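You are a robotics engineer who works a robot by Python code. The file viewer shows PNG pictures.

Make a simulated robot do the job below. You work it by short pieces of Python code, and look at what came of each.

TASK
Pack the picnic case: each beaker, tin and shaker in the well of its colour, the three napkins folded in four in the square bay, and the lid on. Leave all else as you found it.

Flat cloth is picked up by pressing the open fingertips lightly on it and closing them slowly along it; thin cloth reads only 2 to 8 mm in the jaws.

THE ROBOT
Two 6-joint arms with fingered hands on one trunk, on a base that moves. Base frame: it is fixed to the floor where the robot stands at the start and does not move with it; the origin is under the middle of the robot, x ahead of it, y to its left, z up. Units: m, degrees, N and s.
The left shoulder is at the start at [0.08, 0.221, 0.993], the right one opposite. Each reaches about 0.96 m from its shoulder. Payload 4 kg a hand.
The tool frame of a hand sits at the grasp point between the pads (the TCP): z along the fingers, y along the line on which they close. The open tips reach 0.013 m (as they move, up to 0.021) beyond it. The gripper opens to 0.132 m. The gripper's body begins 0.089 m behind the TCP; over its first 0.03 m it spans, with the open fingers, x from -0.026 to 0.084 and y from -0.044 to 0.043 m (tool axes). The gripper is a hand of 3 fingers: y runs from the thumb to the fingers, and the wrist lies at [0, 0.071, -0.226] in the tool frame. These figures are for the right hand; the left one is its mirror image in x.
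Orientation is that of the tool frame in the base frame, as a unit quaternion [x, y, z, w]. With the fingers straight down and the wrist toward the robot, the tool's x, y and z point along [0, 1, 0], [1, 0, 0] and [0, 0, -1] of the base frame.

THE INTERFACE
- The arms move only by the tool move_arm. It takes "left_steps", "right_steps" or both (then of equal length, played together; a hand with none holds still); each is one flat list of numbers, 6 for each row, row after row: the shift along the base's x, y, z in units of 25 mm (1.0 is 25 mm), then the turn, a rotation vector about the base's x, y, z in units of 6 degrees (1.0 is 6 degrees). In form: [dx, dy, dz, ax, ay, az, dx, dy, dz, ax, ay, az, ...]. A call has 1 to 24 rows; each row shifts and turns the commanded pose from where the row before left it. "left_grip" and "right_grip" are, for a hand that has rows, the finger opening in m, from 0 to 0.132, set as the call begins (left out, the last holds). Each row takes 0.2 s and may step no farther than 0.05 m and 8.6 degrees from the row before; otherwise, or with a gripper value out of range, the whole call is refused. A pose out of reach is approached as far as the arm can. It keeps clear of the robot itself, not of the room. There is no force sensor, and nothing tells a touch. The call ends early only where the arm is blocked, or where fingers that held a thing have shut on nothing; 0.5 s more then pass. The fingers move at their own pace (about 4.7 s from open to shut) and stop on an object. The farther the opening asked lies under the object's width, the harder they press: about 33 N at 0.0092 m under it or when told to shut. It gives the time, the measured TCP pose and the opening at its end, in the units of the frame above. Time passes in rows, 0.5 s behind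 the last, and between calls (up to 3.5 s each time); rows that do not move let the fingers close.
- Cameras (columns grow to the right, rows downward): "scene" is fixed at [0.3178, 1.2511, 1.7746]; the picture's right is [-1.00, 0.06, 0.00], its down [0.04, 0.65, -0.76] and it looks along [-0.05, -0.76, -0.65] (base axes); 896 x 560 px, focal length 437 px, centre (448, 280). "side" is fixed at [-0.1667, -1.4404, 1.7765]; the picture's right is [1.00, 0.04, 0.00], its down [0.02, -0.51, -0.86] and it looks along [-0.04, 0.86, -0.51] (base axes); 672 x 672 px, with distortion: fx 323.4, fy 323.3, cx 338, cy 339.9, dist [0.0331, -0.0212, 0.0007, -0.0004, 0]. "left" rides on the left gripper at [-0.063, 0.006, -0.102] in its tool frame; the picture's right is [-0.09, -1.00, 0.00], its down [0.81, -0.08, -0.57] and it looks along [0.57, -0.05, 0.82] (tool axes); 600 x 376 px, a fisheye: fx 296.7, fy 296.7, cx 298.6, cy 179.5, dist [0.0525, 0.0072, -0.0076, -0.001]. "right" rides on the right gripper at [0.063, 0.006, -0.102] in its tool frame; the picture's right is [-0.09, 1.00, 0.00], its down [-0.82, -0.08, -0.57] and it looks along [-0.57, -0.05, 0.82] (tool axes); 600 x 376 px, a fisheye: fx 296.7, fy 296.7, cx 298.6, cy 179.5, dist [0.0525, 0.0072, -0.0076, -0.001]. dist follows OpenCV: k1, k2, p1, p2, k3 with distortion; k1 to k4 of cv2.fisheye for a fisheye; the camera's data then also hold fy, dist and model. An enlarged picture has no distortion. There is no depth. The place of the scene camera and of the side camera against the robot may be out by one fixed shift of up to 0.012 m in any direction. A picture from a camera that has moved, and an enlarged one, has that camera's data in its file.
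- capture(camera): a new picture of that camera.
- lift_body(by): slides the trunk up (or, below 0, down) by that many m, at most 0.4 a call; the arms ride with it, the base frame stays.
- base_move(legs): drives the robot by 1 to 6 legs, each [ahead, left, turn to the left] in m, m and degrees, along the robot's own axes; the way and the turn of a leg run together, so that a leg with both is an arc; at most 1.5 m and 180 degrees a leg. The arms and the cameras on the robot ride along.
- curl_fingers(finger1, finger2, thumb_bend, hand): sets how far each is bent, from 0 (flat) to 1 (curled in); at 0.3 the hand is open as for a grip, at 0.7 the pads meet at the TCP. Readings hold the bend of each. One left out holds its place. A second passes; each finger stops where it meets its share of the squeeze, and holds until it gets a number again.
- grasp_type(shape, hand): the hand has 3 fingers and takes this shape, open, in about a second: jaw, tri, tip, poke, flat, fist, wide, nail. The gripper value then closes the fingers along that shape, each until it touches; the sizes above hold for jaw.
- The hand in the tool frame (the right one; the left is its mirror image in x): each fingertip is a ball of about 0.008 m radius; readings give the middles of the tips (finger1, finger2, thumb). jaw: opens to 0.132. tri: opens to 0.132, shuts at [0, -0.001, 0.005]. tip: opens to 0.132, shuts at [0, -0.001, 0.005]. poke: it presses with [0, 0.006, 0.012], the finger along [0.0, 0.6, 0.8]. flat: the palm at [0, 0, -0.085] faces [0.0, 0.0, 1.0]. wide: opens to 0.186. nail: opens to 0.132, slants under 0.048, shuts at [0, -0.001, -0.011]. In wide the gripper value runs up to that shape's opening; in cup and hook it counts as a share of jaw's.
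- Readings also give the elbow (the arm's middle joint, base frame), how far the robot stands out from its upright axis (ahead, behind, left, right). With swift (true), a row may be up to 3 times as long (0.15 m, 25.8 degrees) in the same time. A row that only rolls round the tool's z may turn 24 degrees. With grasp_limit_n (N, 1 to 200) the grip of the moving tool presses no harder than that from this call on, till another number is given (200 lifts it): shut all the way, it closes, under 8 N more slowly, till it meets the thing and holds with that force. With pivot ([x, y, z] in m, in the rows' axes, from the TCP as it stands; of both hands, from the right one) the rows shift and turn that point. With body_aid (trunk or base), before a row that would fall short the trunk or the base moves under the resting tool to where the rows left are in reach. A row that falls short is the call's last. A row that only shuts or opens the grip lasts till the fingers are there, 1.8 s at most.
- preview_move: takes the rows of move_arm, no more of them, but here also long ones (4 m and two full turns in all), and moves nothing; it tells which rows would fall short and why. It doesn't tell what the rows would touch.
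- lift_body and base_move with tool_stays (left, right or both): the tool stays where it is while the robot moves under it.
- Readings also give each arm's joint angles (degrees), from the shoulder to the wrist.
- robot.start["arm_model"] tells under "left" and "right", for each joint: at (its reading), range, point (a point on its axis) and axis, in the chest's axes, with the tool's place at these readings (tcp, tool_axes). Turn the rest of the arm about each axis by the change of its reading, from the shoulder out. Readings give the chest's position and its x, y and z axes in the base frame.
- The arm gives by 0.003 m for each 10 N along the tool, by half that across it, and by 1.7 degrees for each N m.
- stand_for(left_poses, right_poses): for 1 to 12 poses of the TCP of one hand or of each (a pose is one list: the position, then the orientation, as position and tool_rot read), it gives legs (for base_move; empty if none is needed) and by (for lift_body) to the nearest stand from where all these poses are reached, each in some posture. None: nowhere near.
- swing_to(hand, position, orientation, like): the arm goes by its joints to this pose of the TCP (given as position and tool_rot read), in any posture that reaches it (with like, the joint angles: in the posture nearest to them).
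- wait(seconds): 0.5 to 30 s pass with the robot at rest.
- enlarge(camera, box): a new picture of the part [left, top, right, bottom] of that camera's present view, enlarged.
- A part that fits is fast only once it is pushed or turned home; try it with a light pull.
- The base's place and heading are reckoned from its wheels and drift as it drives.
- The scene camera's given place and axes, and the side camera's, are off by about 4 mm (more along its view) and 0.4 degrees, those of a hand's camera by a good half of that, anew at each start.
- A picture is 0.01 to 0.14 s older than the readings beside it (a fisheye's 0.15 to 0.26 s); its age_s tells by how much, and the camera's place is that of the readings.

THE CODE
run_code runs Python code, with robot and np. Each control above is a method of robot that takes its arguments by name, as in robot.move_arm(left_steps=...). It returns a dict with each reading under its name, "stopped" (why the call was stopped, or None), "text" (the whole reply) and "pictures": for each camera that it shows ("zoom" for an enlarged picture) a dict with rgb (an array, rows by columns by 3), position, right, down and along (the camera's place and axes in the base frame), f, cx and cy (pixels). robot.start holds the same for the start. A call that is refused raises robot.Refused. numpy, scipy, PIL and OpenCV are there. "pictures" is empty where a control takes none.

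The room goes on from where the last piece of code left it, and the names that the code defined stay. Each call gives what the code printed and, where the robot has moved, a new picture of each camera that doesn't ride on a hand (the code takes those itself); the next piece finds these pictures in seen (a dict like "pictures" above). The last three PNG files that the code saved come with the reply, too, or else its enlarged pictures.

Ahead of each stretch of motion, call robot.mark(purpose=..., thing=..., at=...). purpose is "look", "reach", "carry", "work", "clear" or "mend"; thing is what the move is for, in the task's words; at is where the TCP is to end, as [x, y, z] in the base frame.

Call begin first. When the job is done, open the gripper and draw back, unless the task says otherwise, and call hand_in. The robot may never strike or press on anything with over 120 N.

Request:
begin()

```text
The code runs in /workdir/runs/start0.
clock: 0.0
left_position: [0.4459, 0.5972, 0.4476]
left_tool_rot: [0.685, 0.685, 0.247, -0.004]
left_finger_gap: 0.132
left_shape: jaw
left_bend: [0.3, 0.3, 0.3]
left_fingertips: [[-0.0121, 0.0737, 0.0051], [0.012, 0.0742, 0.0059], [0.0006, -0.0746, 0.0046]]
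left_joint angles: [39.6, 12.7, 0.0, 89.5, -28.1, -105.1, -39.2]
left_elbow: [0.172, 0.297, 0.635]
right_position: [0.2283, -0.3454, 1.0398]
right_tool_rot: [0.708, 0.706, -0.002, -0.001]
right_finger_gap: 0.132
right_shape: jaw
right_bend: [0.3, 0.3, 0.3]
right_fingertips: [[0.0123, 0.0743, 0.0053], [-0.0114, 0.0739, 0.0047], [-0.0002, -0.076, 0.0045]]
right_joint angles: [29.9, 77.0, 0.0, 130.5, 20.7, 115.0, -14.6]
right_elbow: [0.404, -0.407, 0.945]
trunk travel left (down, up): [-0.245, 0.595]
robot x, y, heading: [0.0029, 0.0009, -0.2]
stands out: [0.53, 0.29, 0.62, 0.48]
chest position: [0.0023, -0.0, 0.9926]
chest axes: [[1.0, 0.0, -0.0023], [0.0, 1.0, 0.0], [0.0023, 0.0, 1.0]]
at 0 s; pictures: scene, side
```

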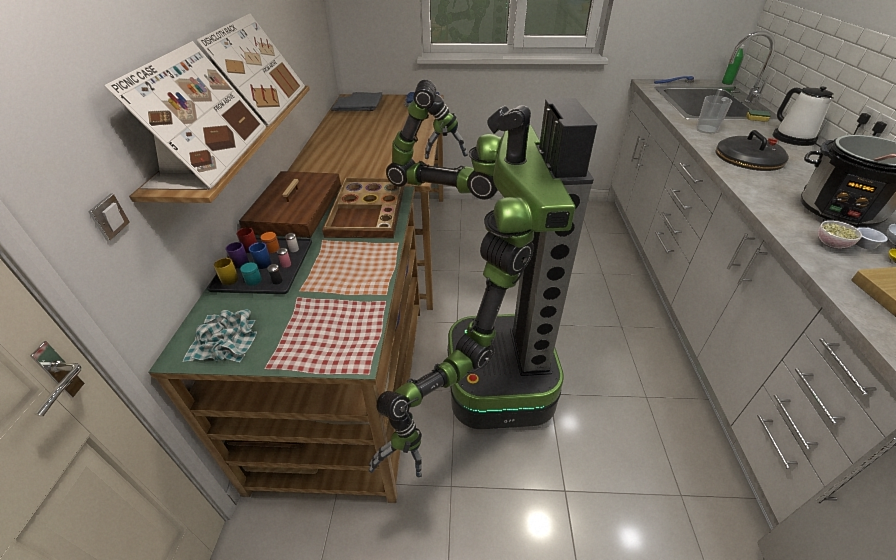

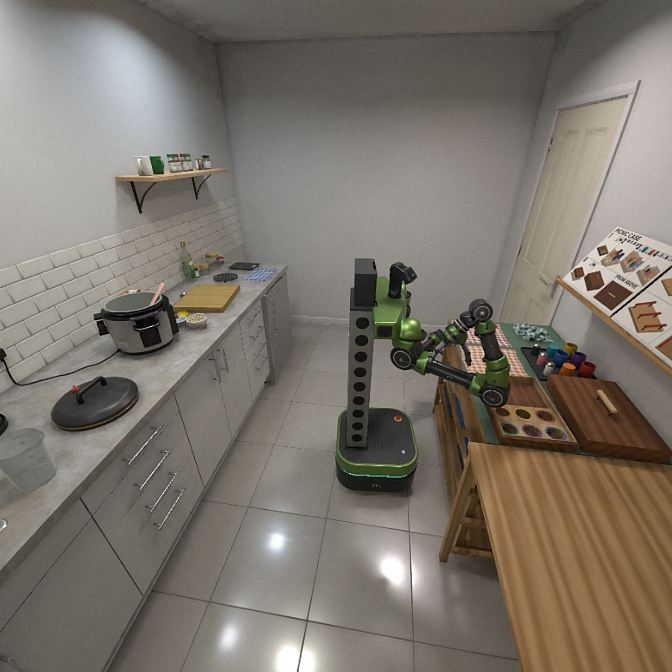

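```python
from PIL import Image
import json
def save(p,name):
    Image.fromarray(p['rgb'] if isinstance(p,dict) else p).save(name)
print(robot.start.keys())
print(json.dumps(robot.start['arm_model'],default=str))
for k,p in robot.start['pictures'].items():
    print(k,{a:b for a,b in p.items() if a!='rgb'})
r=robot.enlarge(camera='scene',box=[95,20,275,200]); save(r['pictures']['zoom'],'a.png'); print(r['text']); print({a:b for a,b in r['pictures']['zoom'].items() if a!='rgb'}, r['pictures']['zoom']['rgb'].shape)
r=robot.enlarge(camera='scene',box=[190,160,420,310]); save(r['pictures']['zoom'],'b.png')
r=robot.enlarge(camera='scene',box=[150,230,420,400]); save(r['pictures']['zoom'],'c.png')
```

```text
dict_keys(['stopped', 'text', 'clock', 'left_position', 'left_tool_rot', 'left_finger_gap', 'left_shape', 'left_bend', 'left_fingertips', 'left_joint angles', 'left_elbow', 'right_position', 'right_tool_rot', 'right_finger_gap', 'right_shape', 'right_bend', 'right_fingertips', 'right_joint angles', 'right_elbow', 'trunk travel left (down, up)', 'robot x, y, heading', 'stands out', 'chest position', 'chest axes', 'pictures', 'arm_model'])
{"left": {"at": [39.62, 12.72, 0.0, 89.49, -28.09, -105.13, -39.21], "range": [[-107.0, 107.0], [-66.0, 124.0], [0.0, 0.0], [2.0, 147.0], [-164.0, 164.0], [-115.0, 115.0], [-172.0, 172.0]], "point": [[0.0775, 0.2208, 0.1039], [0.0777, 0.2208, 0.0003], [0.097, 0.2366, -0.1094], [0.1706, 0.2971, -0.3569], [0.2592, 0.3704, -0.3707], [0.4342, 0.5154, -0.3211], [0.41, 0.5365, -0.3833]], "axis": [[-0.0023, 0.0, 1.0], [0.6377, -0.7702, 0.0015], [0.0, 0.0, 0.0], [0.6377, -0.7702, 0.0015], [-0.7523, -0.6233, -0.2132], [0.6404, -0.616, -0.4588], [0.3457, -0.3023, 0.8883]], "slides": [false, false, false, false, false, false, false], "tcp": [0.4438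, 0.5972, -0.5427], "tool_axes": [[-0.0626, 0.9371, 0.3433], [0.9394, -0.0608, 0.3373], [0.337, 0.3436, -0.8766]]}, "right": {"at": [29.88, 76.96, 0.0, 130.49, 20.69, 114.98, -14.59], "range": [[-107.0, 107.0], [-66.0, 124.0], [0.0, 0.0], [2.0, 147.0], [-164.0, 164.0], [-115.0, 115.0], [-172.0, 172.0]], "point": [[0.0775, -0.2208, 0.1039], [0.0777, -0.2208, 0.0003], [0.1728, -0.2754, -0.0248], [0.402, -0.4071, -0.0465], [0.3872, -0.3987, 0.068], [0.2937, -0.3453, 0.2742], [0.2488, -0.3453, 0.2205]], "axis": [[0.0023, 0.0, -1.0], [-0.4982, -0.8671, -0.0012], [0.0, 0.0, 0.0], [-0.4982, -0.8671, -0.0012], [-0.4018, 0.2297, 0.8864], [-0.1946, -0.9673, 0.1624], [-0.6414, 0.0002, -0.7672]], "slides": [false, false, false, false, false, false, false], "tcp": [0.2234, -0.3454, 0.0485], "tool_axes": [[0.0014, 1.0, -0.0009], [1.0, -0.0014, 0.0019], [0.0019, -0.0009, -1.0]]}}
scene {'position': array([0.3178, 1.2511, 1.7746]), 'right': array([-0.9979,  0.0644,  0.    ]), 'down': array([ 0.0421,  0.6519, -0.7571]), 'along': array([-0.0487, -0.7555, -0.6533]), 'f': 437.3, 'cx': 448.0, 'cy': 280.0, 'age_s': 0.042}
right {'position': array([ 0.2347, -0.281 ,  1.1417]), 'right': array([ 0.9956, -0.0938, -0.003 ]), 'down': array([-0.075 , -0.8141,  0.5758]), 'along': array([-0.0565, -0.573 , -0.8176]), 'f': 296.7, 'cx': 298.6, 'cy': 179.5, 'fy': 296.7, 'dist': array([ 0.0525,  0.0072, -0.0076, -0.001 ]), 'model': 'fisheye', 'age_s': 0.25}
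left {'position': array([0.4216, 0.5017, 0.5175]), 'right': array([-0.9314, -0.0265, -0.3632]), 'down': array([-0.3126,  0.5701,  0.7598]), 'along': array([ 0.1869,  0.8212, -0.5392]), 'f': 296.7, 'cx': 298.6, 'cy': 179.5, 'fy': 296.7, 'dist': array([ 0.0525,  0.0072, -0.0076, -0.001 ]), 'model': 'fisheye', 'age_s': 0.205}
side {'position': array([-0.1667, -1.4404,  1.7765]), 'right': array([0.999 , 0.0436, 0.    ]), 'down': array([ 0.0221, -0.5057, -0.8624]), 'along': array([-0.0376,  0.8616, -0.5062]), 'f': 323.4, 'cx': 338.0, 'cy': 339.9, 'fy': 323.3, 'dist': array([ 0.0331, -0.0212,  0.0007, -0.0004,  0.    ]), 'model': 'radial', 'age_s': 0.073}
3.11 times; it has an f, cx and cy of its own
{'position': array([0.3178, 1.2511, 1.7746]), 'right': array([-0.9979,  0.0644,  0.    ]), 'down': array([ 0.0421,  0.6519, -0.7571]), 'along': array([-0.0487, -0.7555, -0.6533]), 'f': 1360.5, 'cx': 1266.2, 'cy': 808.9, 'age_s': 0.042} (560, 896, 3)
at 0 s; pictures: a.png, b.png, c.png
```

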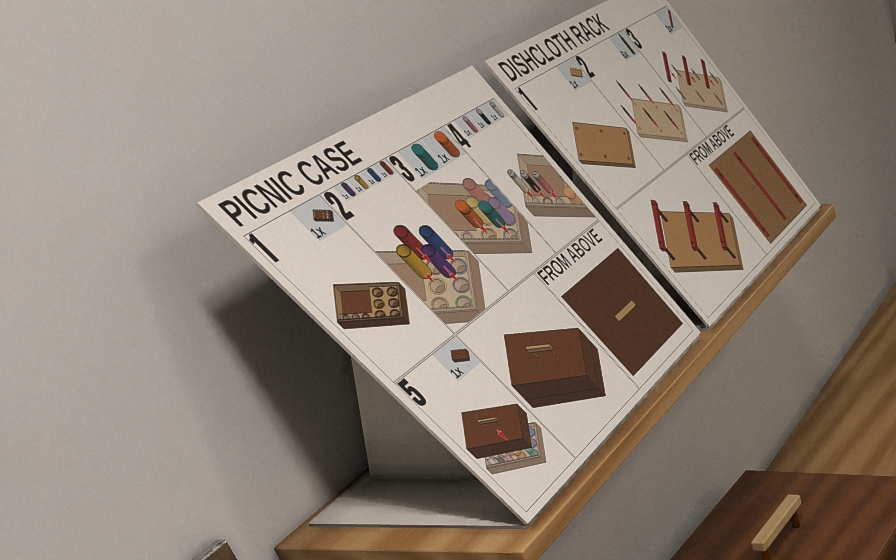

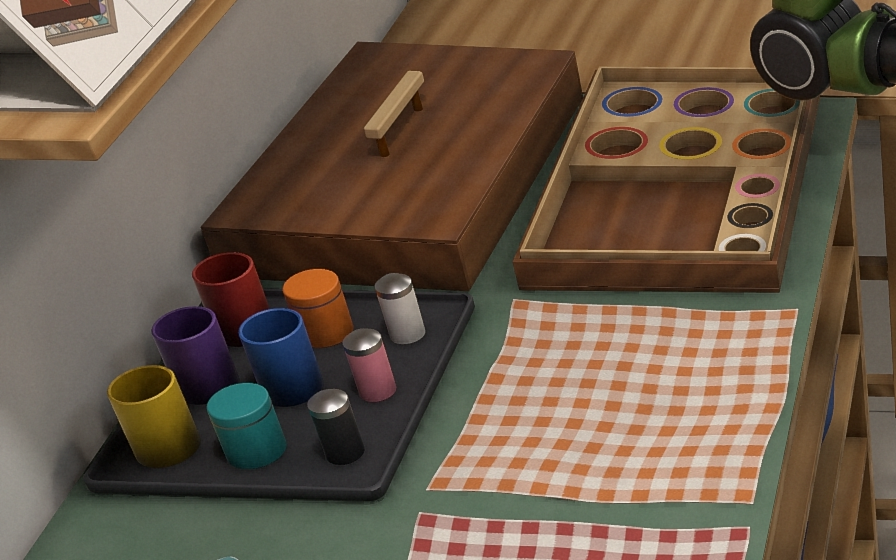

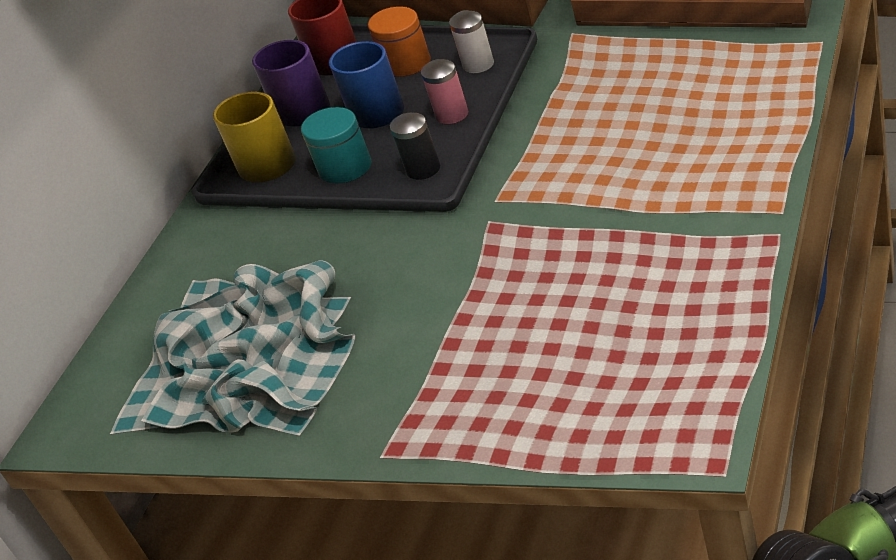

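```python
r=robot.enlarge(camera='scene',box=[130,45,240,135]); save(r['pictures']['zoom'],'a.png')
r=robot.enlarge(camera='side',box=[470,340,672,480]); save(r['pictures']['zoom'],'b.png'); zs1=r['pictures']['zoom']
r=robot.enlarge(camera='side',box=[560,220,672,332]); save(r['pictures']['zoom'],'c.png')
```

```text
at 0 s; pictures: a.png, b.png, c.png
```

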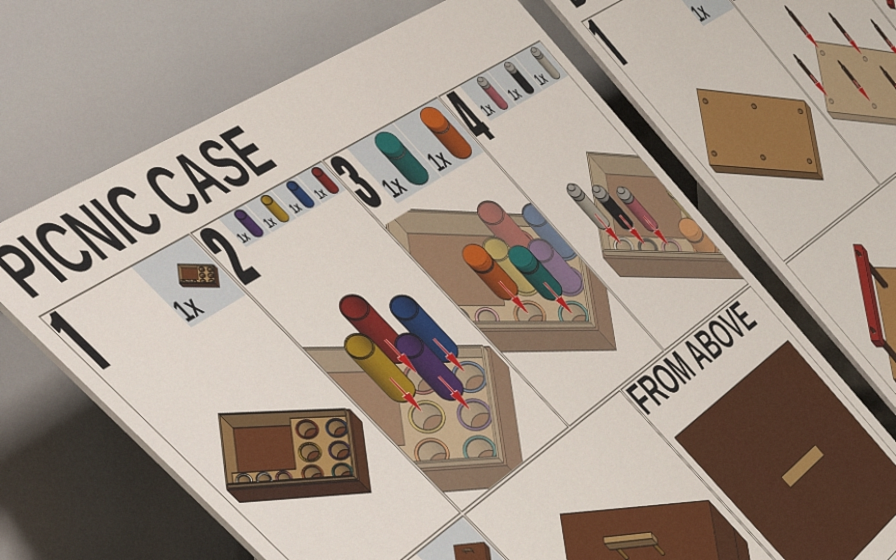

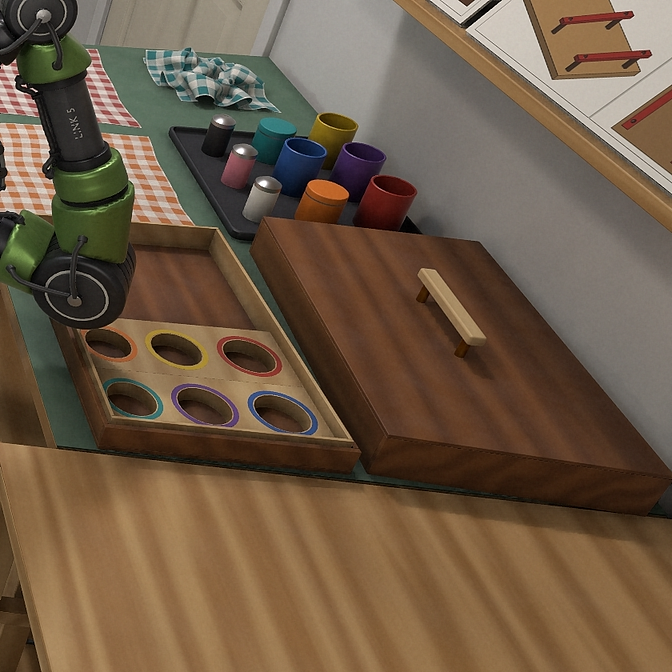

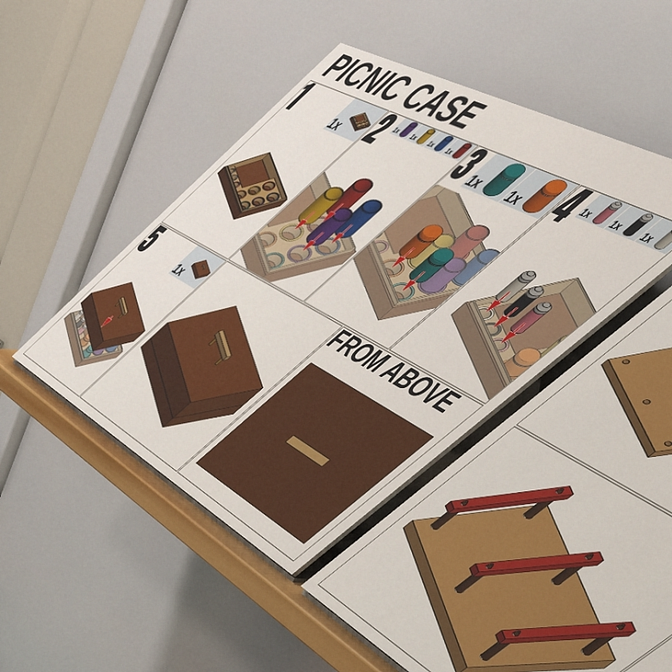

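```python
r=robot.capture(camera='left'); save(r['pictures']['left'],'a.png')
r=robot.capture(camera='right'); save(r['pictures']['right'],'b.png')
r=robot.enlarge(camera='side',box=[460,300,600,440]); save(r['pictures']['zoom'],'c.png'); zs2=r['pictures']['zoom']
```

```text
at 0 s; pictures: a.png, b.png, c.png
```

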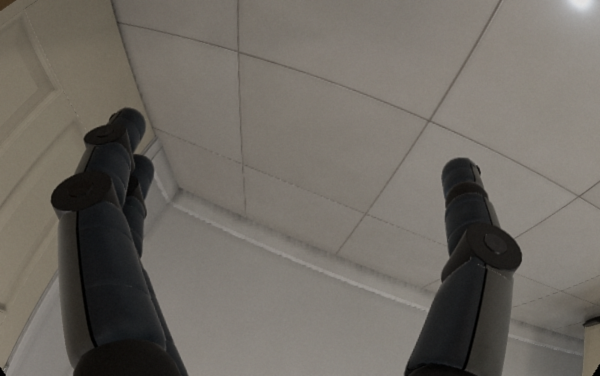

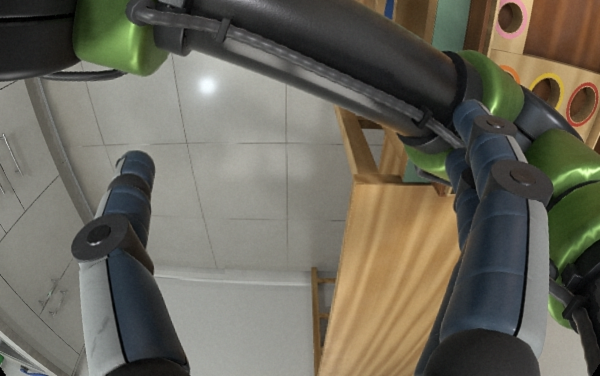

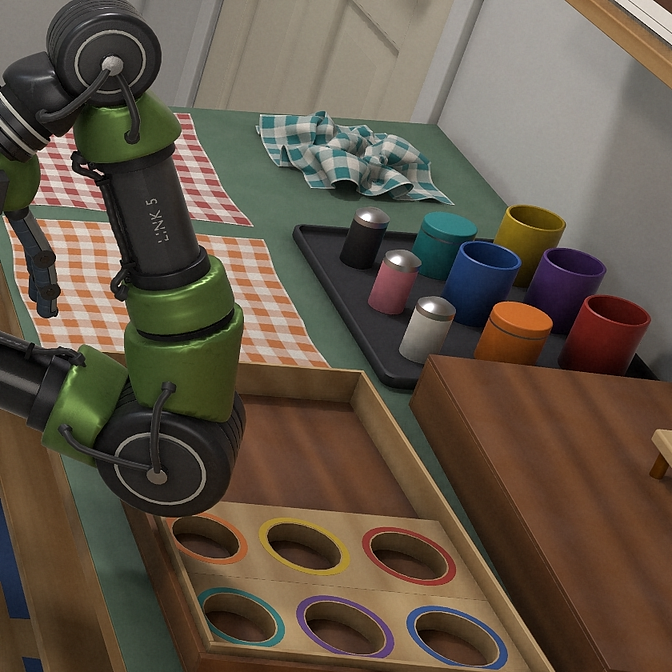

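```python
import cv2
from scipy.spatial.transform import Rotation as Rot
from scipy.optimize import least_squares
from PIL import ImageDraw
np.set_printoptions(precision=4,suppress=True,linewidth=150)
def axes(p):
    R=np.stack([p['right'],p['down'],p['along']],1).astype(float)
    U,_,Vt=np.linalg.svd(R); return U@Vt
def ray(p,u,v):
    x=(u-p['cx'])/p['f']; y=(v-p['cy'])/p.get('fy',p['f'])
    m=p.get('model')
    if m=='fisheye':
        k=p['dist']; td=np.hypot(x,y); t=td
        for _ in range(30):
            t=td/(1+k[0]*t**2+k[1]*t**4+k[2]*t**6+k[3]*t**8)
        d=np.array([np.sin(t)*x/max(td,1e-9),np.sin(t)*y/max(td,1e-9),np.cos(t)])
    elif m=='radial':
        q=cv2.undistortPoints(np.array([[[x,y]]],float),np.eye(3),np.array(p['dist']))[0,0]
        d=np.array([q[0],q[1],1.])
    else: d=np.array([x,y,1.])
    d=axes(p)@d
    return np.array(p['position'],float),d/np.linalg.norm(d)
def proj(p,X):
    X=np.atleast_2d(np.array(X,float)); c=(X-p['position'])@axes(p)
    m=p.get('model')
    if m=='fisheye':
        k=p['dist']; r=np.hypot(c[:,0],c[:,1]); t=np.arctan2(r,c[:,2]); td=t*(1+k[0]*t**2+k[1]*t**4+k[2]*t**6+k[3]*t**8)
        x=c[:,0]/np.maximum(r,1e-12)*td; y=c[:,1]/np.maximum(r,1e-12)*td
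    elif m=='radial':
        x=c[:,0]/c[:,2]; y=c[:,1]/c[:,2]; k1,k2,p1,p2,k3=p['dist']; r2=x*x+y*y; s=1+k1*r2+k2*r2**2+k3*r2**3
        x,y=x*s+2*p1*x*y+p2*(r2+2*x*x), y*s+p1*(r2+2*y*y)+2*p2*x*y
    else: x=c[:,0]/c[:,2]; y=c[:,1]/c[:,2]
    return np.stack([x*p['f']+p['cx'],y*p.get('fy',p['f'])+p['cy']],1)
def onz(p,u,v,z):
    o,d=ray(p,u,v); return o+d*(z-o[2])/d[2]
def tri(*obs):
    A=np.zeros((3,3)); b=np.zeros(3); rs=[]
    for p,u,v in obs:
        o,d=ray(p,u,v); M=np.eye(3)-np.outer(d,d); A+=M; b+=M@o; rs.append((o,M))
    X=np.linalg.solve(A,b); return X,[round(float(np.linalg.norm(M@(X-o))),4) for o,M in rs]
def zoom(cam,box,name=None):
    p=robot.enlarge(camera=cam,box=[int(b) for b in box])['pictures']['zoom']
    if name: save(p,name)
    return p
def cap(cam,name=None):
    p=robot.capture(camera=cam)['pictures'][cam]
    if name: save(p,name)
    return p
zb=zoom('scene',[190,160,420,310]); zc=zoom('scene',[150,230,420,400])
print('orange napkin corner',tri((zb,427,489),(zs2,266,239)))
print('red napkin corner near',tri((zc,489,222),(zs2,253,226)))
print('red napkin corner far',tri((zc,381,457),(zs2,191,114)))
print('teal corner',tri((zc,111,433),(zs2,454,204)),tri((zc,300,435),(zs2,260,115)),tri((zc,111,433),(zs2,323,112)))
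print('table far left corner',tri((zc,1,468),(zs2,438,124)))
for n,a,b in [('blue',(631,101),(283,413)),('purple',(703,101),(205,405)),('teal',(772,102),(133,399)),('red',(616,143),(250,356)),('yellow',(690,143),(176,349)),('orange',(762,144),(110,344))]:
    print('well',n,tri((zb,*a),(zs1,*b)))
for n,a,b in [('red',(223,269),(616,310)),('purple',(184,326),(573,263)),('yellow',(143,385),(535,218)),('blue',(272,327),(490,256)),('orange',(311,285),(521,318)),('teal',(239,402),(450,225)),('white',(394,284),(435,307)),('pink',(362,341),(402,260)),('black',(328,402),(372,216))]:
    print('top',n,tri((zb,*a),(zs2,*b)))
print('lid corners',tri((zb,357,42),(zs1,672,480)),tri((zb,575,51),(zs1,384,438)),tri((zb,458,242),(zs1,265,216)),tri((zb,202,227),(zs1,479,241)))
print('handle',tri((zb,416,72),(zs1,476,338)),tri((zb,373,129),(zs1,427,269)))
print('case corners',tri((zb,599,68),(zs1,357,443)),tri((zb,520,251),(zs1,218,228)))
```

```text
orange napkin corner (array([0.7476, 0.1453, 0.8031]), [0.0081, 0.0081])
red napkin corner near (array([0.7469, 0.1764, 0.8023]), [0.0069, 0.0069])
red napkin corner far (array([0.7818, 0.4633, 0.8026]), [0.0078, 0.0078])
teal corner (array([1.0827, 0.3524, 0.7293]), [0.0182, 0.0182]) (array([0.856 , 0.4403, 0.8123]), [0.0122, 0.0122]) (array([0.9715, 0.4582, 0.8255]), [0.0172, 0.0172])
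table far left corner (array([1.0991, 0.4503, 0.7996]), [0.009, 0.009])
well blue (array([ 0.6252, -0.5016,  0.8278]), [0.0058, 0.0058])
well purple (array([ 0.54  , -0.4935,  0.8288]), [0.0057, 0.0057])
well teal (array([ 0.4595, -0.4868,  0.8283]), [0.0063, 0.0063])
well red (array([ 0.6337, -0.4071,  0.827 ]), [0.0066, 0.0066])
well yellow (array([ 0.5486, -0.3986,  0.8278]), [0.0056, 0.0056])
well orange (array([ 0.4685, -0.3926,  0.8274]), [0.0071, 0.0071])
top red (array([ 0.9699, -0.1014,  0.8797]), [0.0065, 0.0065])
top purple (array([ 0.9805, -0.0118,  0.8779]), [0.0064, 0.0064])
top yellow (array([0.9897, 0.0764, 0.8794]), [0.007, 0.007])
top blue (array([ 0.8988, -0.0037,  0.8791]), [0.0069, 0.0069])
top orange (array([ 0.8884, -0.093 ,  0.8623]), [0.0058, 0.0058])
top teal (array([0.9088, 0.0858, 0.8629]), [0.0068, 0.0068])
top white (array([ 0.8065, -0.0832,  0.8666]), [0.0061, 0.0061])
top pink (array([0.8175, 0.0065, 0.8659]), [0.0062, 0.0062])
top black (array([0.8278, 0.096 , 0.8666]), [0.0066, 0.0066])
lid corners (array([ 0.9583, -0.6108,  0.8592]), [0.0043, 0.0043]) (array([ 0.6912, -0.5659,  0.8605]), [0.0037, 0.0037]) (array([ 0.7621, -0.1615,  0.8628]), [0.0086, 0.0086]) (array([ 1.0264, -0.207 ,  0.8622]), [0.0073, 0.0073])
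handle (array([ 0.8479, -0.4479,  0.902 ]), [0.0056, 0.0056]) (array([ 0.8694, -0.3229,  0.9027]), [0.0067, 0.0067])
case corners (array([ 0.6682, -0.5594,  0.8432]), [0.0076, 0.0076]) (array([ 0.7027, -0.1661,  0.8446]), [0.0064, 0.0064])
at 0 s; pictures: 011_zoom.png, 012_zoom.png
```

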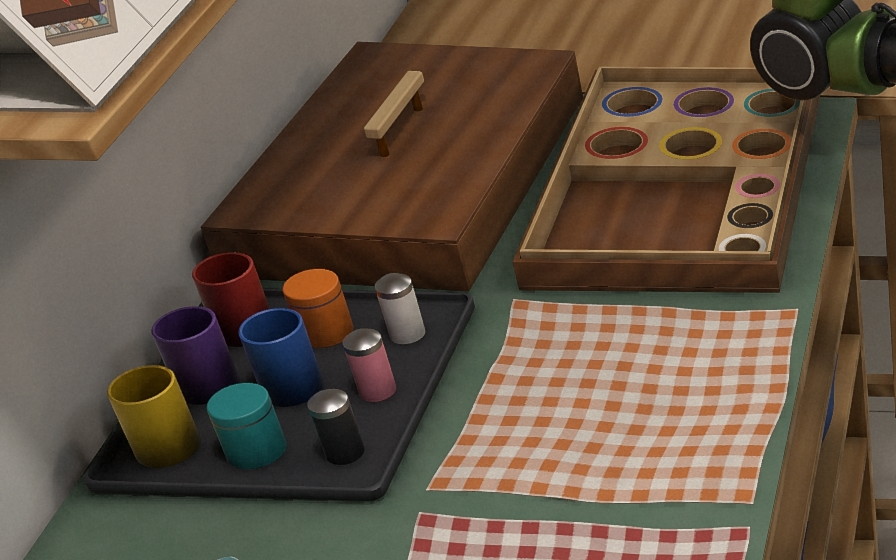

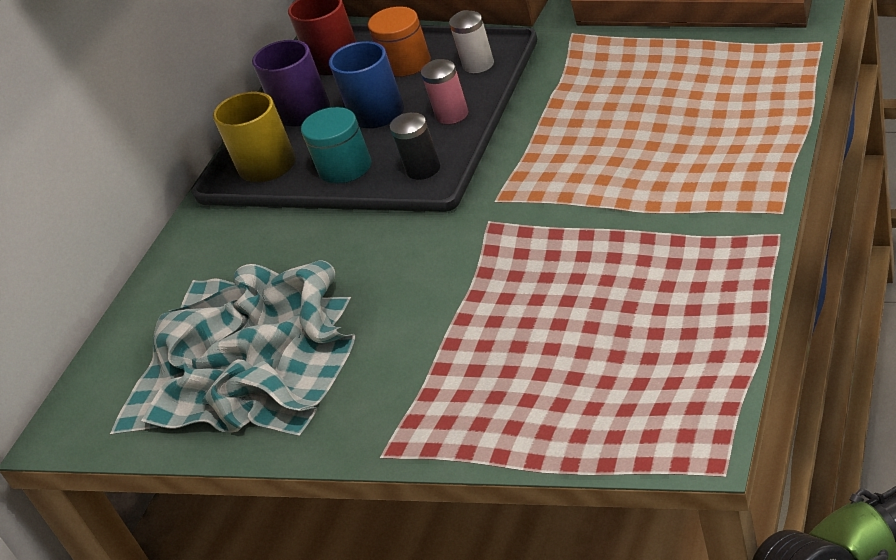

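```python
def topdown(p,z,xr,yr,res=0.001,grid=0.05,name=None,marks=()):
    # picture: up = +x, left = +y
    xs=np.arange(xr[1],xr[0],-res); ys=np.arange(yr[1],yr[0],-res)
    Xg,Yg=np.meshgrid(xs,ys,indexing='ij')
    P=np.stack([Xg.ravel(),Yg.ravel(),np.full(Xg.size,z)],1)
    uv=proj(p,P).astype(np.float32)
    im=cv2.remap(p['rgb'],uv[:,0].reshape(Xg.shape),uv[:,1].reshape(Xg.shape),cv2.INTER_CUBIC)
    I=Image.fromarray(im); d=ImageDraw.Draw(I,'RGBA')
    if grid:
        for x in np.arange(np.ceil(xr[0]/grid)*grid,xr[1],grid):
            r=(xr[1]-x)/res; d.line([(0,r),(I.size[0],r)],fill=(255,255,255,70)); d.text((2,r),'%.2f'%x,fill=(255,255,0,255))
        for y in np.arange(np.ceil(yr[0]/grid)*grid,yr[1],grid):
            c=(yr[1]-y)/res; d.line([(c,0),(c,I.size[1])],fill=(255,255,255,70)); d.text((c+2,2),'%.2f'%y,fill=(255,255,0,255))
    for m in marks:
        r=(xr[1]-m[0])/res; c=(yr[1]-m[1])/res; d.ellipse([c-3,r-3,c+3,r+3],outline=(255,0,255,255))
    if name: I.save(name)
    return I
zt=zoom('scene',[130,150,450,400])
topdown(zt,0.80,(0.35,1.15),(-0.7,0.55),res=0.001,name='a.png')
zk=zoom('scene',[170,295,270,370],'b.png')
zcase=zoom('scene',[312,168,412,243],'c.png')
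for n,uv in [('table near-left',(748,492)),('table far-left',(1,468)),('table near',(845,5))]:
    print(n,onz(zc,*uv,0.80))
print('near right',onz(zb,857,98,0.8))
for n,uv in [('o',(571,35)),('o',(823,42)),('o',(784,213)),('o',(496,201)),('r',(489,222)),('r',(780,234)),('r',(727,475)),('r',(381,457))]:
    print(n,onz(zc,*uv,0.802))
```

```text
table near-left [0.4653 0.5213 0.8   ]
table far-left [1.0874 0.4569 0.8   ]
table near [ 0.3923 -0.1766  0.8   ]
near right [ 0.3547 -0.5358  0.8   ]
o [ 0.7071 -0.1331  0.802 ]
o [ 0.4166 -0.1006  0.802 ]
o [0.4494 0.1868 0.802 ]
o [0.7388 0.1503 0.802 ]
r [0.7397 0.1812 0.802 ]
r [0.4521 0.217  0.802 ]
r [0.4834 0.5046 0.802 ]
r [0.7736 0.4673 0.802 ]
at 0 s; pictures: a.png, b.png, c.png
```

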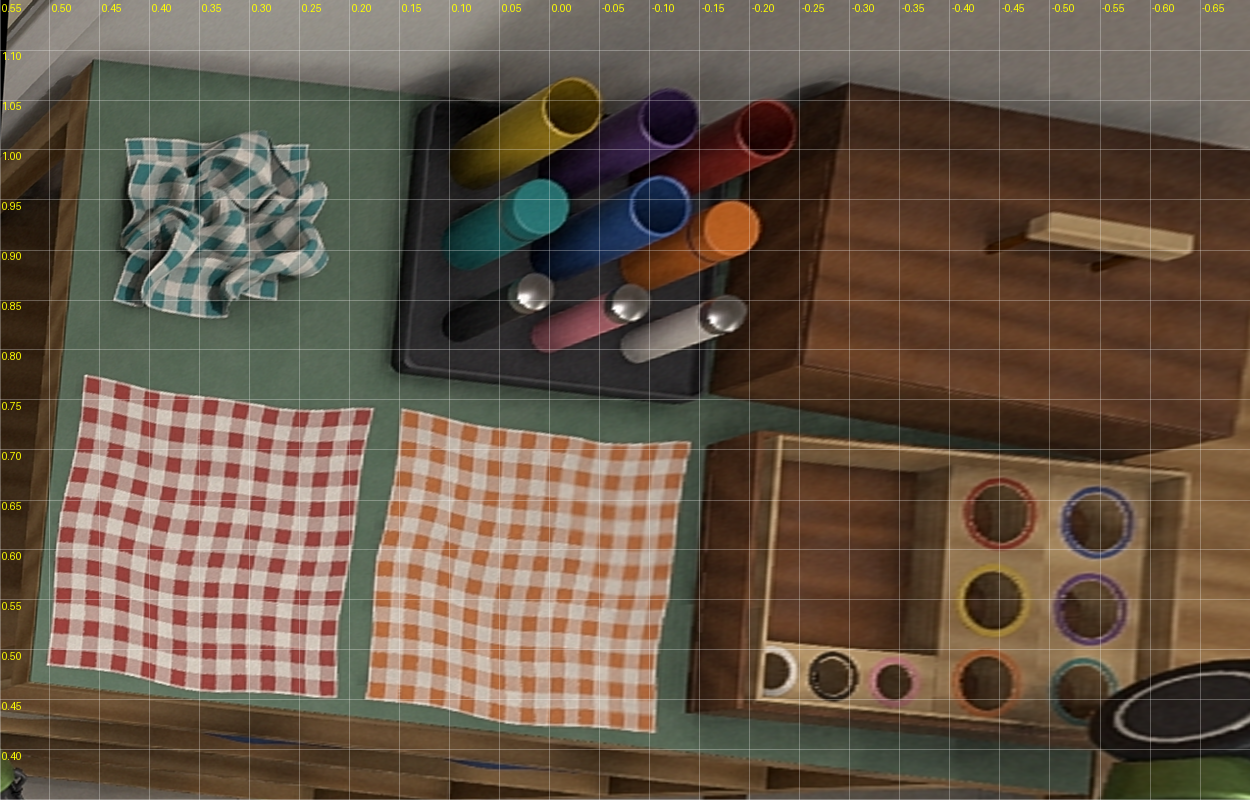

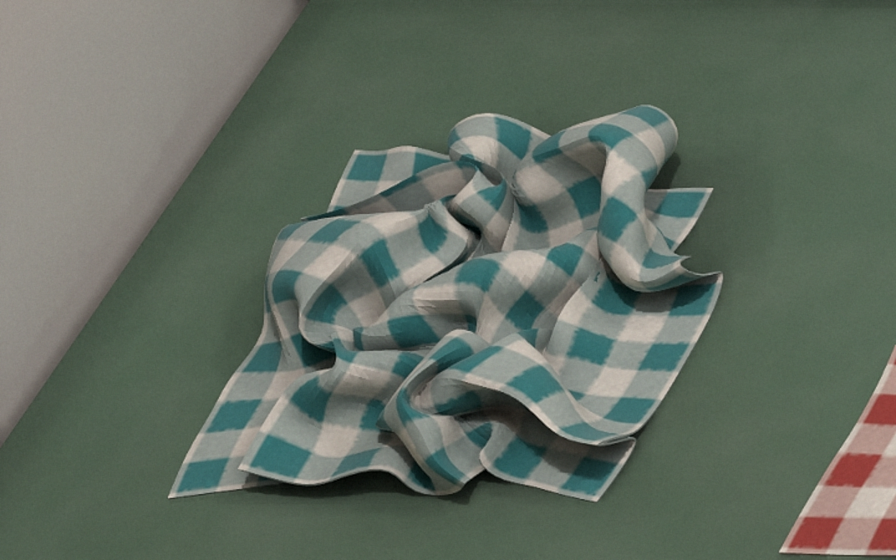

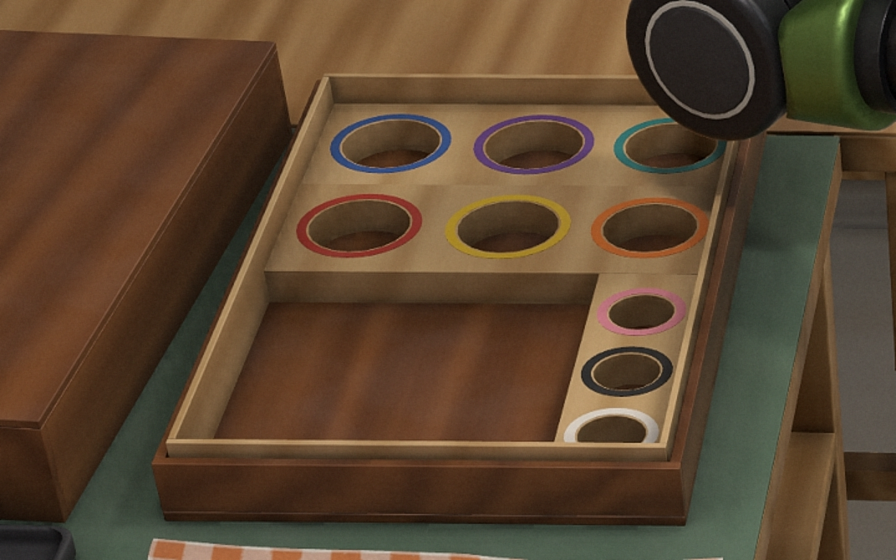

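```python
za=zoom('scene',[95,20,275,200]); zs3=zoom('side',[540,220,672,352],'a.png')
zr=zoom('scene',[400,290,600,450],'b.png'); zr2=zoom('side',[320,380,500,560],'c.png')
AM=robot.start['arm_model']
def rotm(a,th):
    a=np.array(a,float); a=a/np.linalg.norm(a); K=np.array([[0,-a[2],a[1]],[a[2],0,-a[0]],[-a[1],a[0],0]])
    return np.eye(3)+np.sin(th)*K+(1-np.cos(th))*K@K
JI=[0,1,3,4,5,6]
def fk(h,q):
    m=AM[h]; R=np.eye(3); t=np.zeros(3); pts=[]; axs=[]
    for i in JI:
        p=np.array(m['point'][i]); a=np.array(m['axis'][i])
        pts.append(R@p+t); axs.append(R@a)
        Ri=rotm(a,np.radians(q[i]-m['at'][i])); t=R@(p-Ri@p)+t; R=R@Ri
    T=np.array(m['tool_axes']).T; U,_,Vt=np.linalg.svd(T); T=U@Vt
    return R@np.array(m['tcp'])+t,R@T,np.array(pts),np.array(axs)
for h in ['left','right']:
    p,R,pts,axs=fk(h,AM[h]['at']); print(h,p,R,Rot.from_quat(robot.start[h+'_tool_rot']).as_matrix(),sep='\n')
    print(np.linalg.norm(pts[2]-pts[1]),np.linalg.norm(pts[4]-pts[2]),R.T@(pts[4]-p),R.T@axs[5])
    print(fk(h,[0,0,0,0,0,0,0]))
print(robot.preview_move.__doc__)
print([a for a in dir(robot) if not a.startswith('_')])
```

```text
left
[ 0.4438  0.5972 -0.5427]
[[-0.0626  0.9394  0.337 ]
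 [ 0.9371 -0.0608  0.3436]
 [ 0.3433  0.3373 -0.8766]]
[[-0.061   0.9409  0.3331]
 [ 0.937  -0.061   0.3441]
 [ 0.3441  0.3331 -0.8779]]
0.3768871714452483 0.34412423628683864 [ 0.      0.0707 -0.2256] [ 0.      0.6428 -0.766 ]
(array([ 0.1706,  0.2209, -0.9347]), array([[ 0.    ,  0.7646,  0.6445],
       [ 1.    , -0.    ,  0.    ],
       [ 0.    ,  0.6445, -0.7646]]), array([[ 0.0775,  0.2208,  0.1039],
       [ 0.0777,  0.2208,  0.0003],
       [ 0.1165,  0.2209, -0.3746],
       [ 0.0788,  0.2208, -0.4841],
       [ 0.0793,  0.2208, -0.7167],
       [ 0.0794,  0.2208, -0.7867]]), array([[-0.0023,  0.    ,  1.    ],
       [ 0.0001, -0.9999,  0.    ],
       [ 0.0001, -0.9999,  0.    ],
       [-0.0023,  0.    ,  1.    ],
       [-0.    , -1.    ,  0.    ],
       [-0.0022, -0.    ,  1.    ]]))
right
[ 0.2234 -0.3454  0.0485]
[[ 0.0014  1.      0.0019]
 [ 1.     -0.0014 -0.0009]
 [-0.0009  0.0019 -1.    ]]
[[ 0.0028  1.     -0.0042]
 [ 1.     -0.0028 -0.0014]
 [-0.0014 -0.0042 -1.    ]]
0.37691964660919447 0.34408809918391536 [-0.      0.0707 -0.2256] [-0.     -0.6429  0.766 ]
(array([ 0.1709, -0.2208, -0.9347]), array([[ 0.    ,  0.7644,  0.6447],
       [ 1.    , -0.    ,  0.    ],
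       [ 0.    ,  0.6447, -0.7644]]), array([[ 0.0775, -0.2208,  0.1039],
       [ 0.0777, -0.2208,  0.0003],
       [ 0.1166, -0.2208, -0.3746],
       [ 0.079 , -0.2208, -0.4841],
       [ 0.0796, -0.2208, -0.7167],
       [ 0.0797, -0.2208, -0.7867]]), array([[ 0.0023,  0.    , -1.    ],
       [ 0.    , -1.    , -0.0001],
       [ 0.    , -1.    , -0.0001],
       [ 0.0024,  0.0001, -1.    ],
       [ 0.    , -1.    , -0.0001],
       [ 0.0024,  0.    , -1.    ]]))
None
['Refused', 'start']
at 0 s; pictures: a.png, b.png, c.png
```

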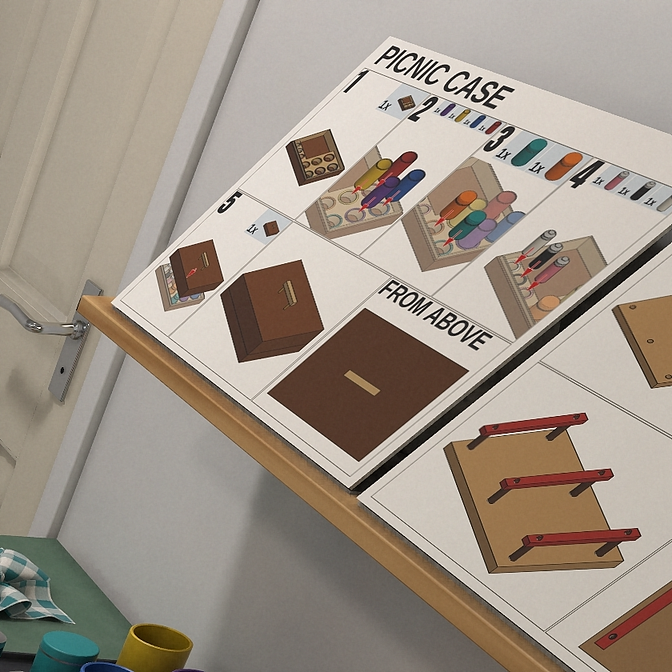

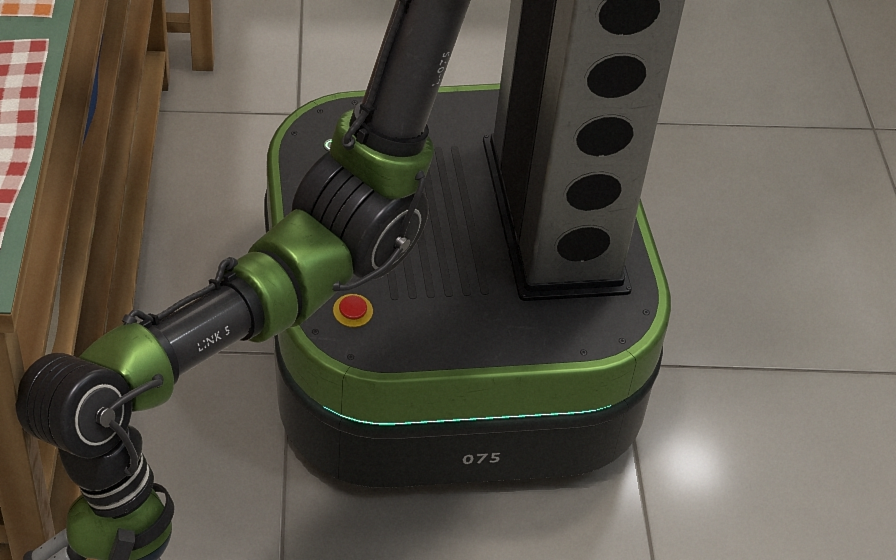

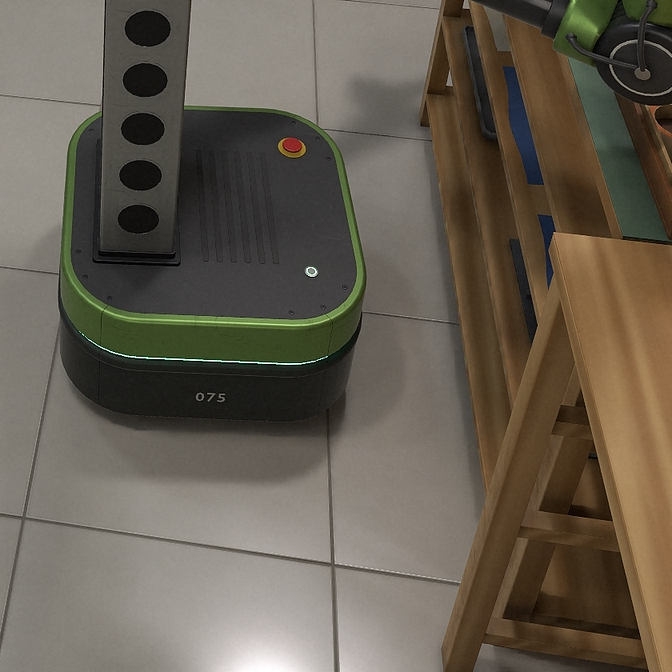

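```python
sc0=robot.start['pictures']['scene']; sd0=robot.start['pictures']['side']
print('shelf front-left top',tri((za,525,547),(zs3,80,296)))
print('card bottom-left',tri((za,527,526),(zs3,112,305)))
print('card bottom-right',tri((za,699,331),(zs3,351,490)))
print('card top-left',tri((za,198,203),(zs3,388,38)))
print('estop',tri((zr,353,306),(zr2,292,145)),'button',tri((zr,330,145),(zr2,311,271)))
print('base front',onz(zr2,366,270,0.27),onz(zr2,342,160,0.27),onz(zr,268,160,0.27),onz(zr,278,300,0.27))
print('base side',onz(zr2,210,322,0.27),onz(zr,480,372,0.27))
print('table2 corner',onz(zr2,553,234,0.8),tri((zr2,553,234),(zb,822,88)))
print('leg',onz(zr2,442,670,0.0),onz(zr2,420,127,0.0),onz(zr,213,70,0),onz(zr,168,92,0))
print(onz(za,835,207,1.17),onz(za,525,547,1.17),onz(za,275,548,1.17))
```

```text
shelf front-left top (array([0.874, 0.209, 1.201]), [0.0044, 0.0044])
card bottom-left (array([0.8847, 0.1741, 1.2031]), [0.006, 0.006])
card bottom-right (array([ 0.8418, -0.2449,  1.2056]), [0.0046, 0.0046])
card top-left (array([1.033 , 0.1578, 1.4635]), [0.0042, 0.0042])
estop (array([0.1485, 0.1393, 0.2699]), [0.0067, 0.0067]) button (array([ 0.149 , -0.1275,  0.2625]), [0.0055, 0.0055])
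base front [ 0.238 -0.129  0.27 ] [0.2364 0.1057 0.27  ] [ 0.2282 -0.0983  0.27  ] [0.2308 0.1262 0.27  ]
base side [-0.0083 -0.2356  0.27  ] [0.0061 0.242  0.27  ]
table2 corner [ 0.2967 -0.5352  0.8   ] (array([ 0.3501, -0.5272,  0.8003]), [0.0491, 0.0491])
leg [ 0.2999 -0.5659  0.    ] [0.4855 0.4856 0.    ] [ 0.2894 -0.5431  0.    ] [ 0.364  -0.4974  0.    ]
[ 0.7906 -0.7704  1.17  ] [0.8977 0.1598 1.17  ] [1.1154 0.1475 1.17  ]
at 0 s; pictures: none, as the robot has not moved
```

```python
TH=np.radians(-6.0)
RT=rotm([0,0,1],TH)   # table frame (u,v,z) -> base frame
def B(p): return RT@np.array(p,float)
def Tt(p): return RT.T@np.array(p,float)
LO=np.array([r[0] for r in AM['left']['range']]); HI=np.array([r[1] for r in AM['left']['range']])
def ik(h,p,R,q0,it=60):
    q=np.array(q0,float).copy()
    for _ in range(it):
        pp,RR,pts,axs=fk(h,q)
        e=np.r_[p-pp,0.3*Rot.from_matrix(R@RR.T).as_rotvec()]
        if np.linalg.norm(e)<1e-4: break
        J=np.vstack([np.cross(axs,pp-pts).T,0.3*axs.T])
        dq=J.T@np.linalg.solve(J@J.T+1e-5*np.eye(6),e)
        m=np.abs(dq).max()
        if m>0.3: dq*=0.3/m
        q[JI]+=np.degrees(dq); q=np.clip(q,LO,HI)
    return q,np.linalg.norm(e)
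def ikall(h,p,R):
    sols=[]
    for j5 in (-120,-40,40,120):
        for j6 in (-70,70):
            for j7 in (-100,0,100):
                q,e=ik(h,p,R,[0,30,0,80,j5,j6,j7],40)
                if e<1e-3 and not any(np.abs(q-s).max()<2 for s in sols): sols.append(q)
    return sols
def RZ(d): return rotm([0,0,1],np.radians(d))
def ori(yaw,tilt=0,pitch=0):
    # table frame. yaw = direction of tool y (deg from +u). tilt about tool y, pitch about tool x
    y=np.array([np.cos(np.radians(yaw)),np.sin(np.radians(yaw)),0]); z=np.array([0,0,-1.]); x=np.cross(y,z)
    R=np.stack([x,y,z],1)
    return R@rotm([0,1,0],np.radians(tilt))@rotm([1,0,0],np.radians(pitch))
print(ori(-90,45))
for H in (1.25,1.33):
  for bv in (0.12,):
    ch=np.array([0.125,bv,H]); print('H',H,'bv',bv)
    for n,p,R in [('yel',(0.976,0.179,0.865),ori(-90,45)),('yel up',(0.976,0.179,0.95),ori(-90,45)),('red',(0.975,0.0,0.865),ori(-90,45)),('wblue',(0.674,-0.433,0.865),ori(-90,45)),('wpur',(0.589,-0.434,0.865),ori(-90,45)),('wyel up',(0.587,-0.339,0.95),ori(-90,45)),
        ('teal',(0.895,0.18,0.852),ori(-90,30)),('wteal',(0.508,-0.436,0.852),ori(-90,30)),('wor',(0.507,-0.341,0.852),ori(-90,30)),('wor up',(0.507,-0.341,0.93),ori(-90,30)),
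        ('black',(0.813,0.18,0.852),ori(180,0)),('wwhite',(0.495,-0.14,0.852),ori(180,0)),('wwhite up',(0.495,-0.14,0.92),ori(180,0)),
        ('nap',(0.58,-0.04,0.815),ori(180,0)),('nap up',(0.58,-0.04,0.98),ori(180,0)),('napr',(0.58,0.28,0.815),ori(180,0))]:
        s=ikall('right',np.array(p)-ch,R)
        print(n,[(np.round(q).astype(int).tolist()) for q in s], (fk('right',s[0])[2][[2,4]]+ch).round(2).tolist() if s else None)
```

```text
[[ 0.7071  0.      0.7071]
 [ 0.     -1.      0.    ]
 [ 0.7071  0.     -0.7071]]
H 1.25 bv 0.12
yel [[-19, 48, 0, 48, 35, -49, 80], [-19, 48, 0, 48, -145, 49, -100]] [[0.49, -0.0, 1.03], [0.82, 0.11, 1.02]]
yel up [[-19, 50, 0, 58, 30, -59, 88], [-19, 50, 0, 58, -150, 59, -92]] [[0.5, -0.0, 1.04], [0.82, 0.11, 1.11]]
red [[-3, 40, 0, 62, -137, 64, -110], [-3, 40, 0, 62, 43, -64, 70]] [[0.47, -0.09, 0.99], [0.82, -0.07, 1.02]]
wblue [[52, 23, 0, 91, -117, 113, -132], [52, 23, 0, 91, 63, -113, 48]] [[0.31, -0.24, 0.92], [0.51, -0.5, 1.02]]
wpur [] None
wyel up [] None
teal [[-20, 41, 0, 64, 31, -67, 97], [-20, 41, 0, 64, -149, 67, -83]] [[0.46, -0.01, 0.99], [0.78, 0.11, 1.05]]
wteal [] None
wor [] None
wor up [] None
black [[-28, 41, 0, 70, -18, -75, -153], [-28, 41, 0, 70, 162, 75, 27]] [[0.45, 0.03, 0.99], [0.74, 0.18, 1.08]]
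wwhite [] None
wwhite up [] None
nap [[-11, -4, 0, 129, -7, -86, -171]] [[0.21, -0.1, 0.87], [0.51, -0.04, 1.04]]
nap up [] None
napr [[-51, 21, 0, 97, -30, -90, -136], [-51, 21, 0, 97, 150, 90, 44]] [[0.31, 0.03, 0.91], [0.51, 0.28, 1.04]]
H 1.33 bv 0.12
yel [[-19, 53, 0, 24, -131, 35, -119], [-19, 53, 0, 24, 49, -35, 61]] [[0.51, 0.0, 1.14], [0.82, 0.11, 1.02]]
yel up [[-19, 48, 0, 49, 35, -49, 80], [-19, 48, 0, 49, -145, 49, -100]] [[0.49, -0.0, 1.11], [0.82, 0.11, 1.11]]
red [[-3, 40, 0, 48, -131, 54, -122], [-3, 40, 0, 48, 49, -54, 58]] [[0.47, -0.09, 1.07], [0.82, -0.07, 1.02]]
wblue [[52, 20, 0, 81, 59, -107, 36], [52, 20, 0, 81, -121, 107, -144]] [[0.31, -0.23, 0.99], [0.51, -0.5, 1.02]]
wpur [] None
wyel up [] None
teal [[-20, 41, 0, 52, 35, -57, 89], [-20, 41, 0, 52, -145, 57, -91]] [[0.46, -0.01, 1.07], [0.78, 0.11, 1.05]]
wteal [] None
wor [] None
wor up [] None
black [[-28, 39, 0, 60, -19, -64, -149], [-28, 39, 0, 60, 161, 64, 31]] [[0.44, 0.02, 1.06], [0.74, 0.18, 1.08]]
wwhite [[10, -21, 0, 136, 7, -76, 171]] [[0.1, -0.08, 0.97], [0.42, -0.14, 1.08]]
wwhite up [] None
nap [[-11, -9, 0, 120, -8, -72, -169]] [[0.18, -0.1, 0.95], [0.51, -0.04, 1.04]]
nap up [] None
napr [[-51, 17, 0, 88, -31, -80, -130], [-51, 17, 0, 88, 149, 80, 50]] [[0.3, 0.02, 0.98], [0.51, 0.28, 1.04]]
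at 0 s; pictures: none, as the robot has not moved
```

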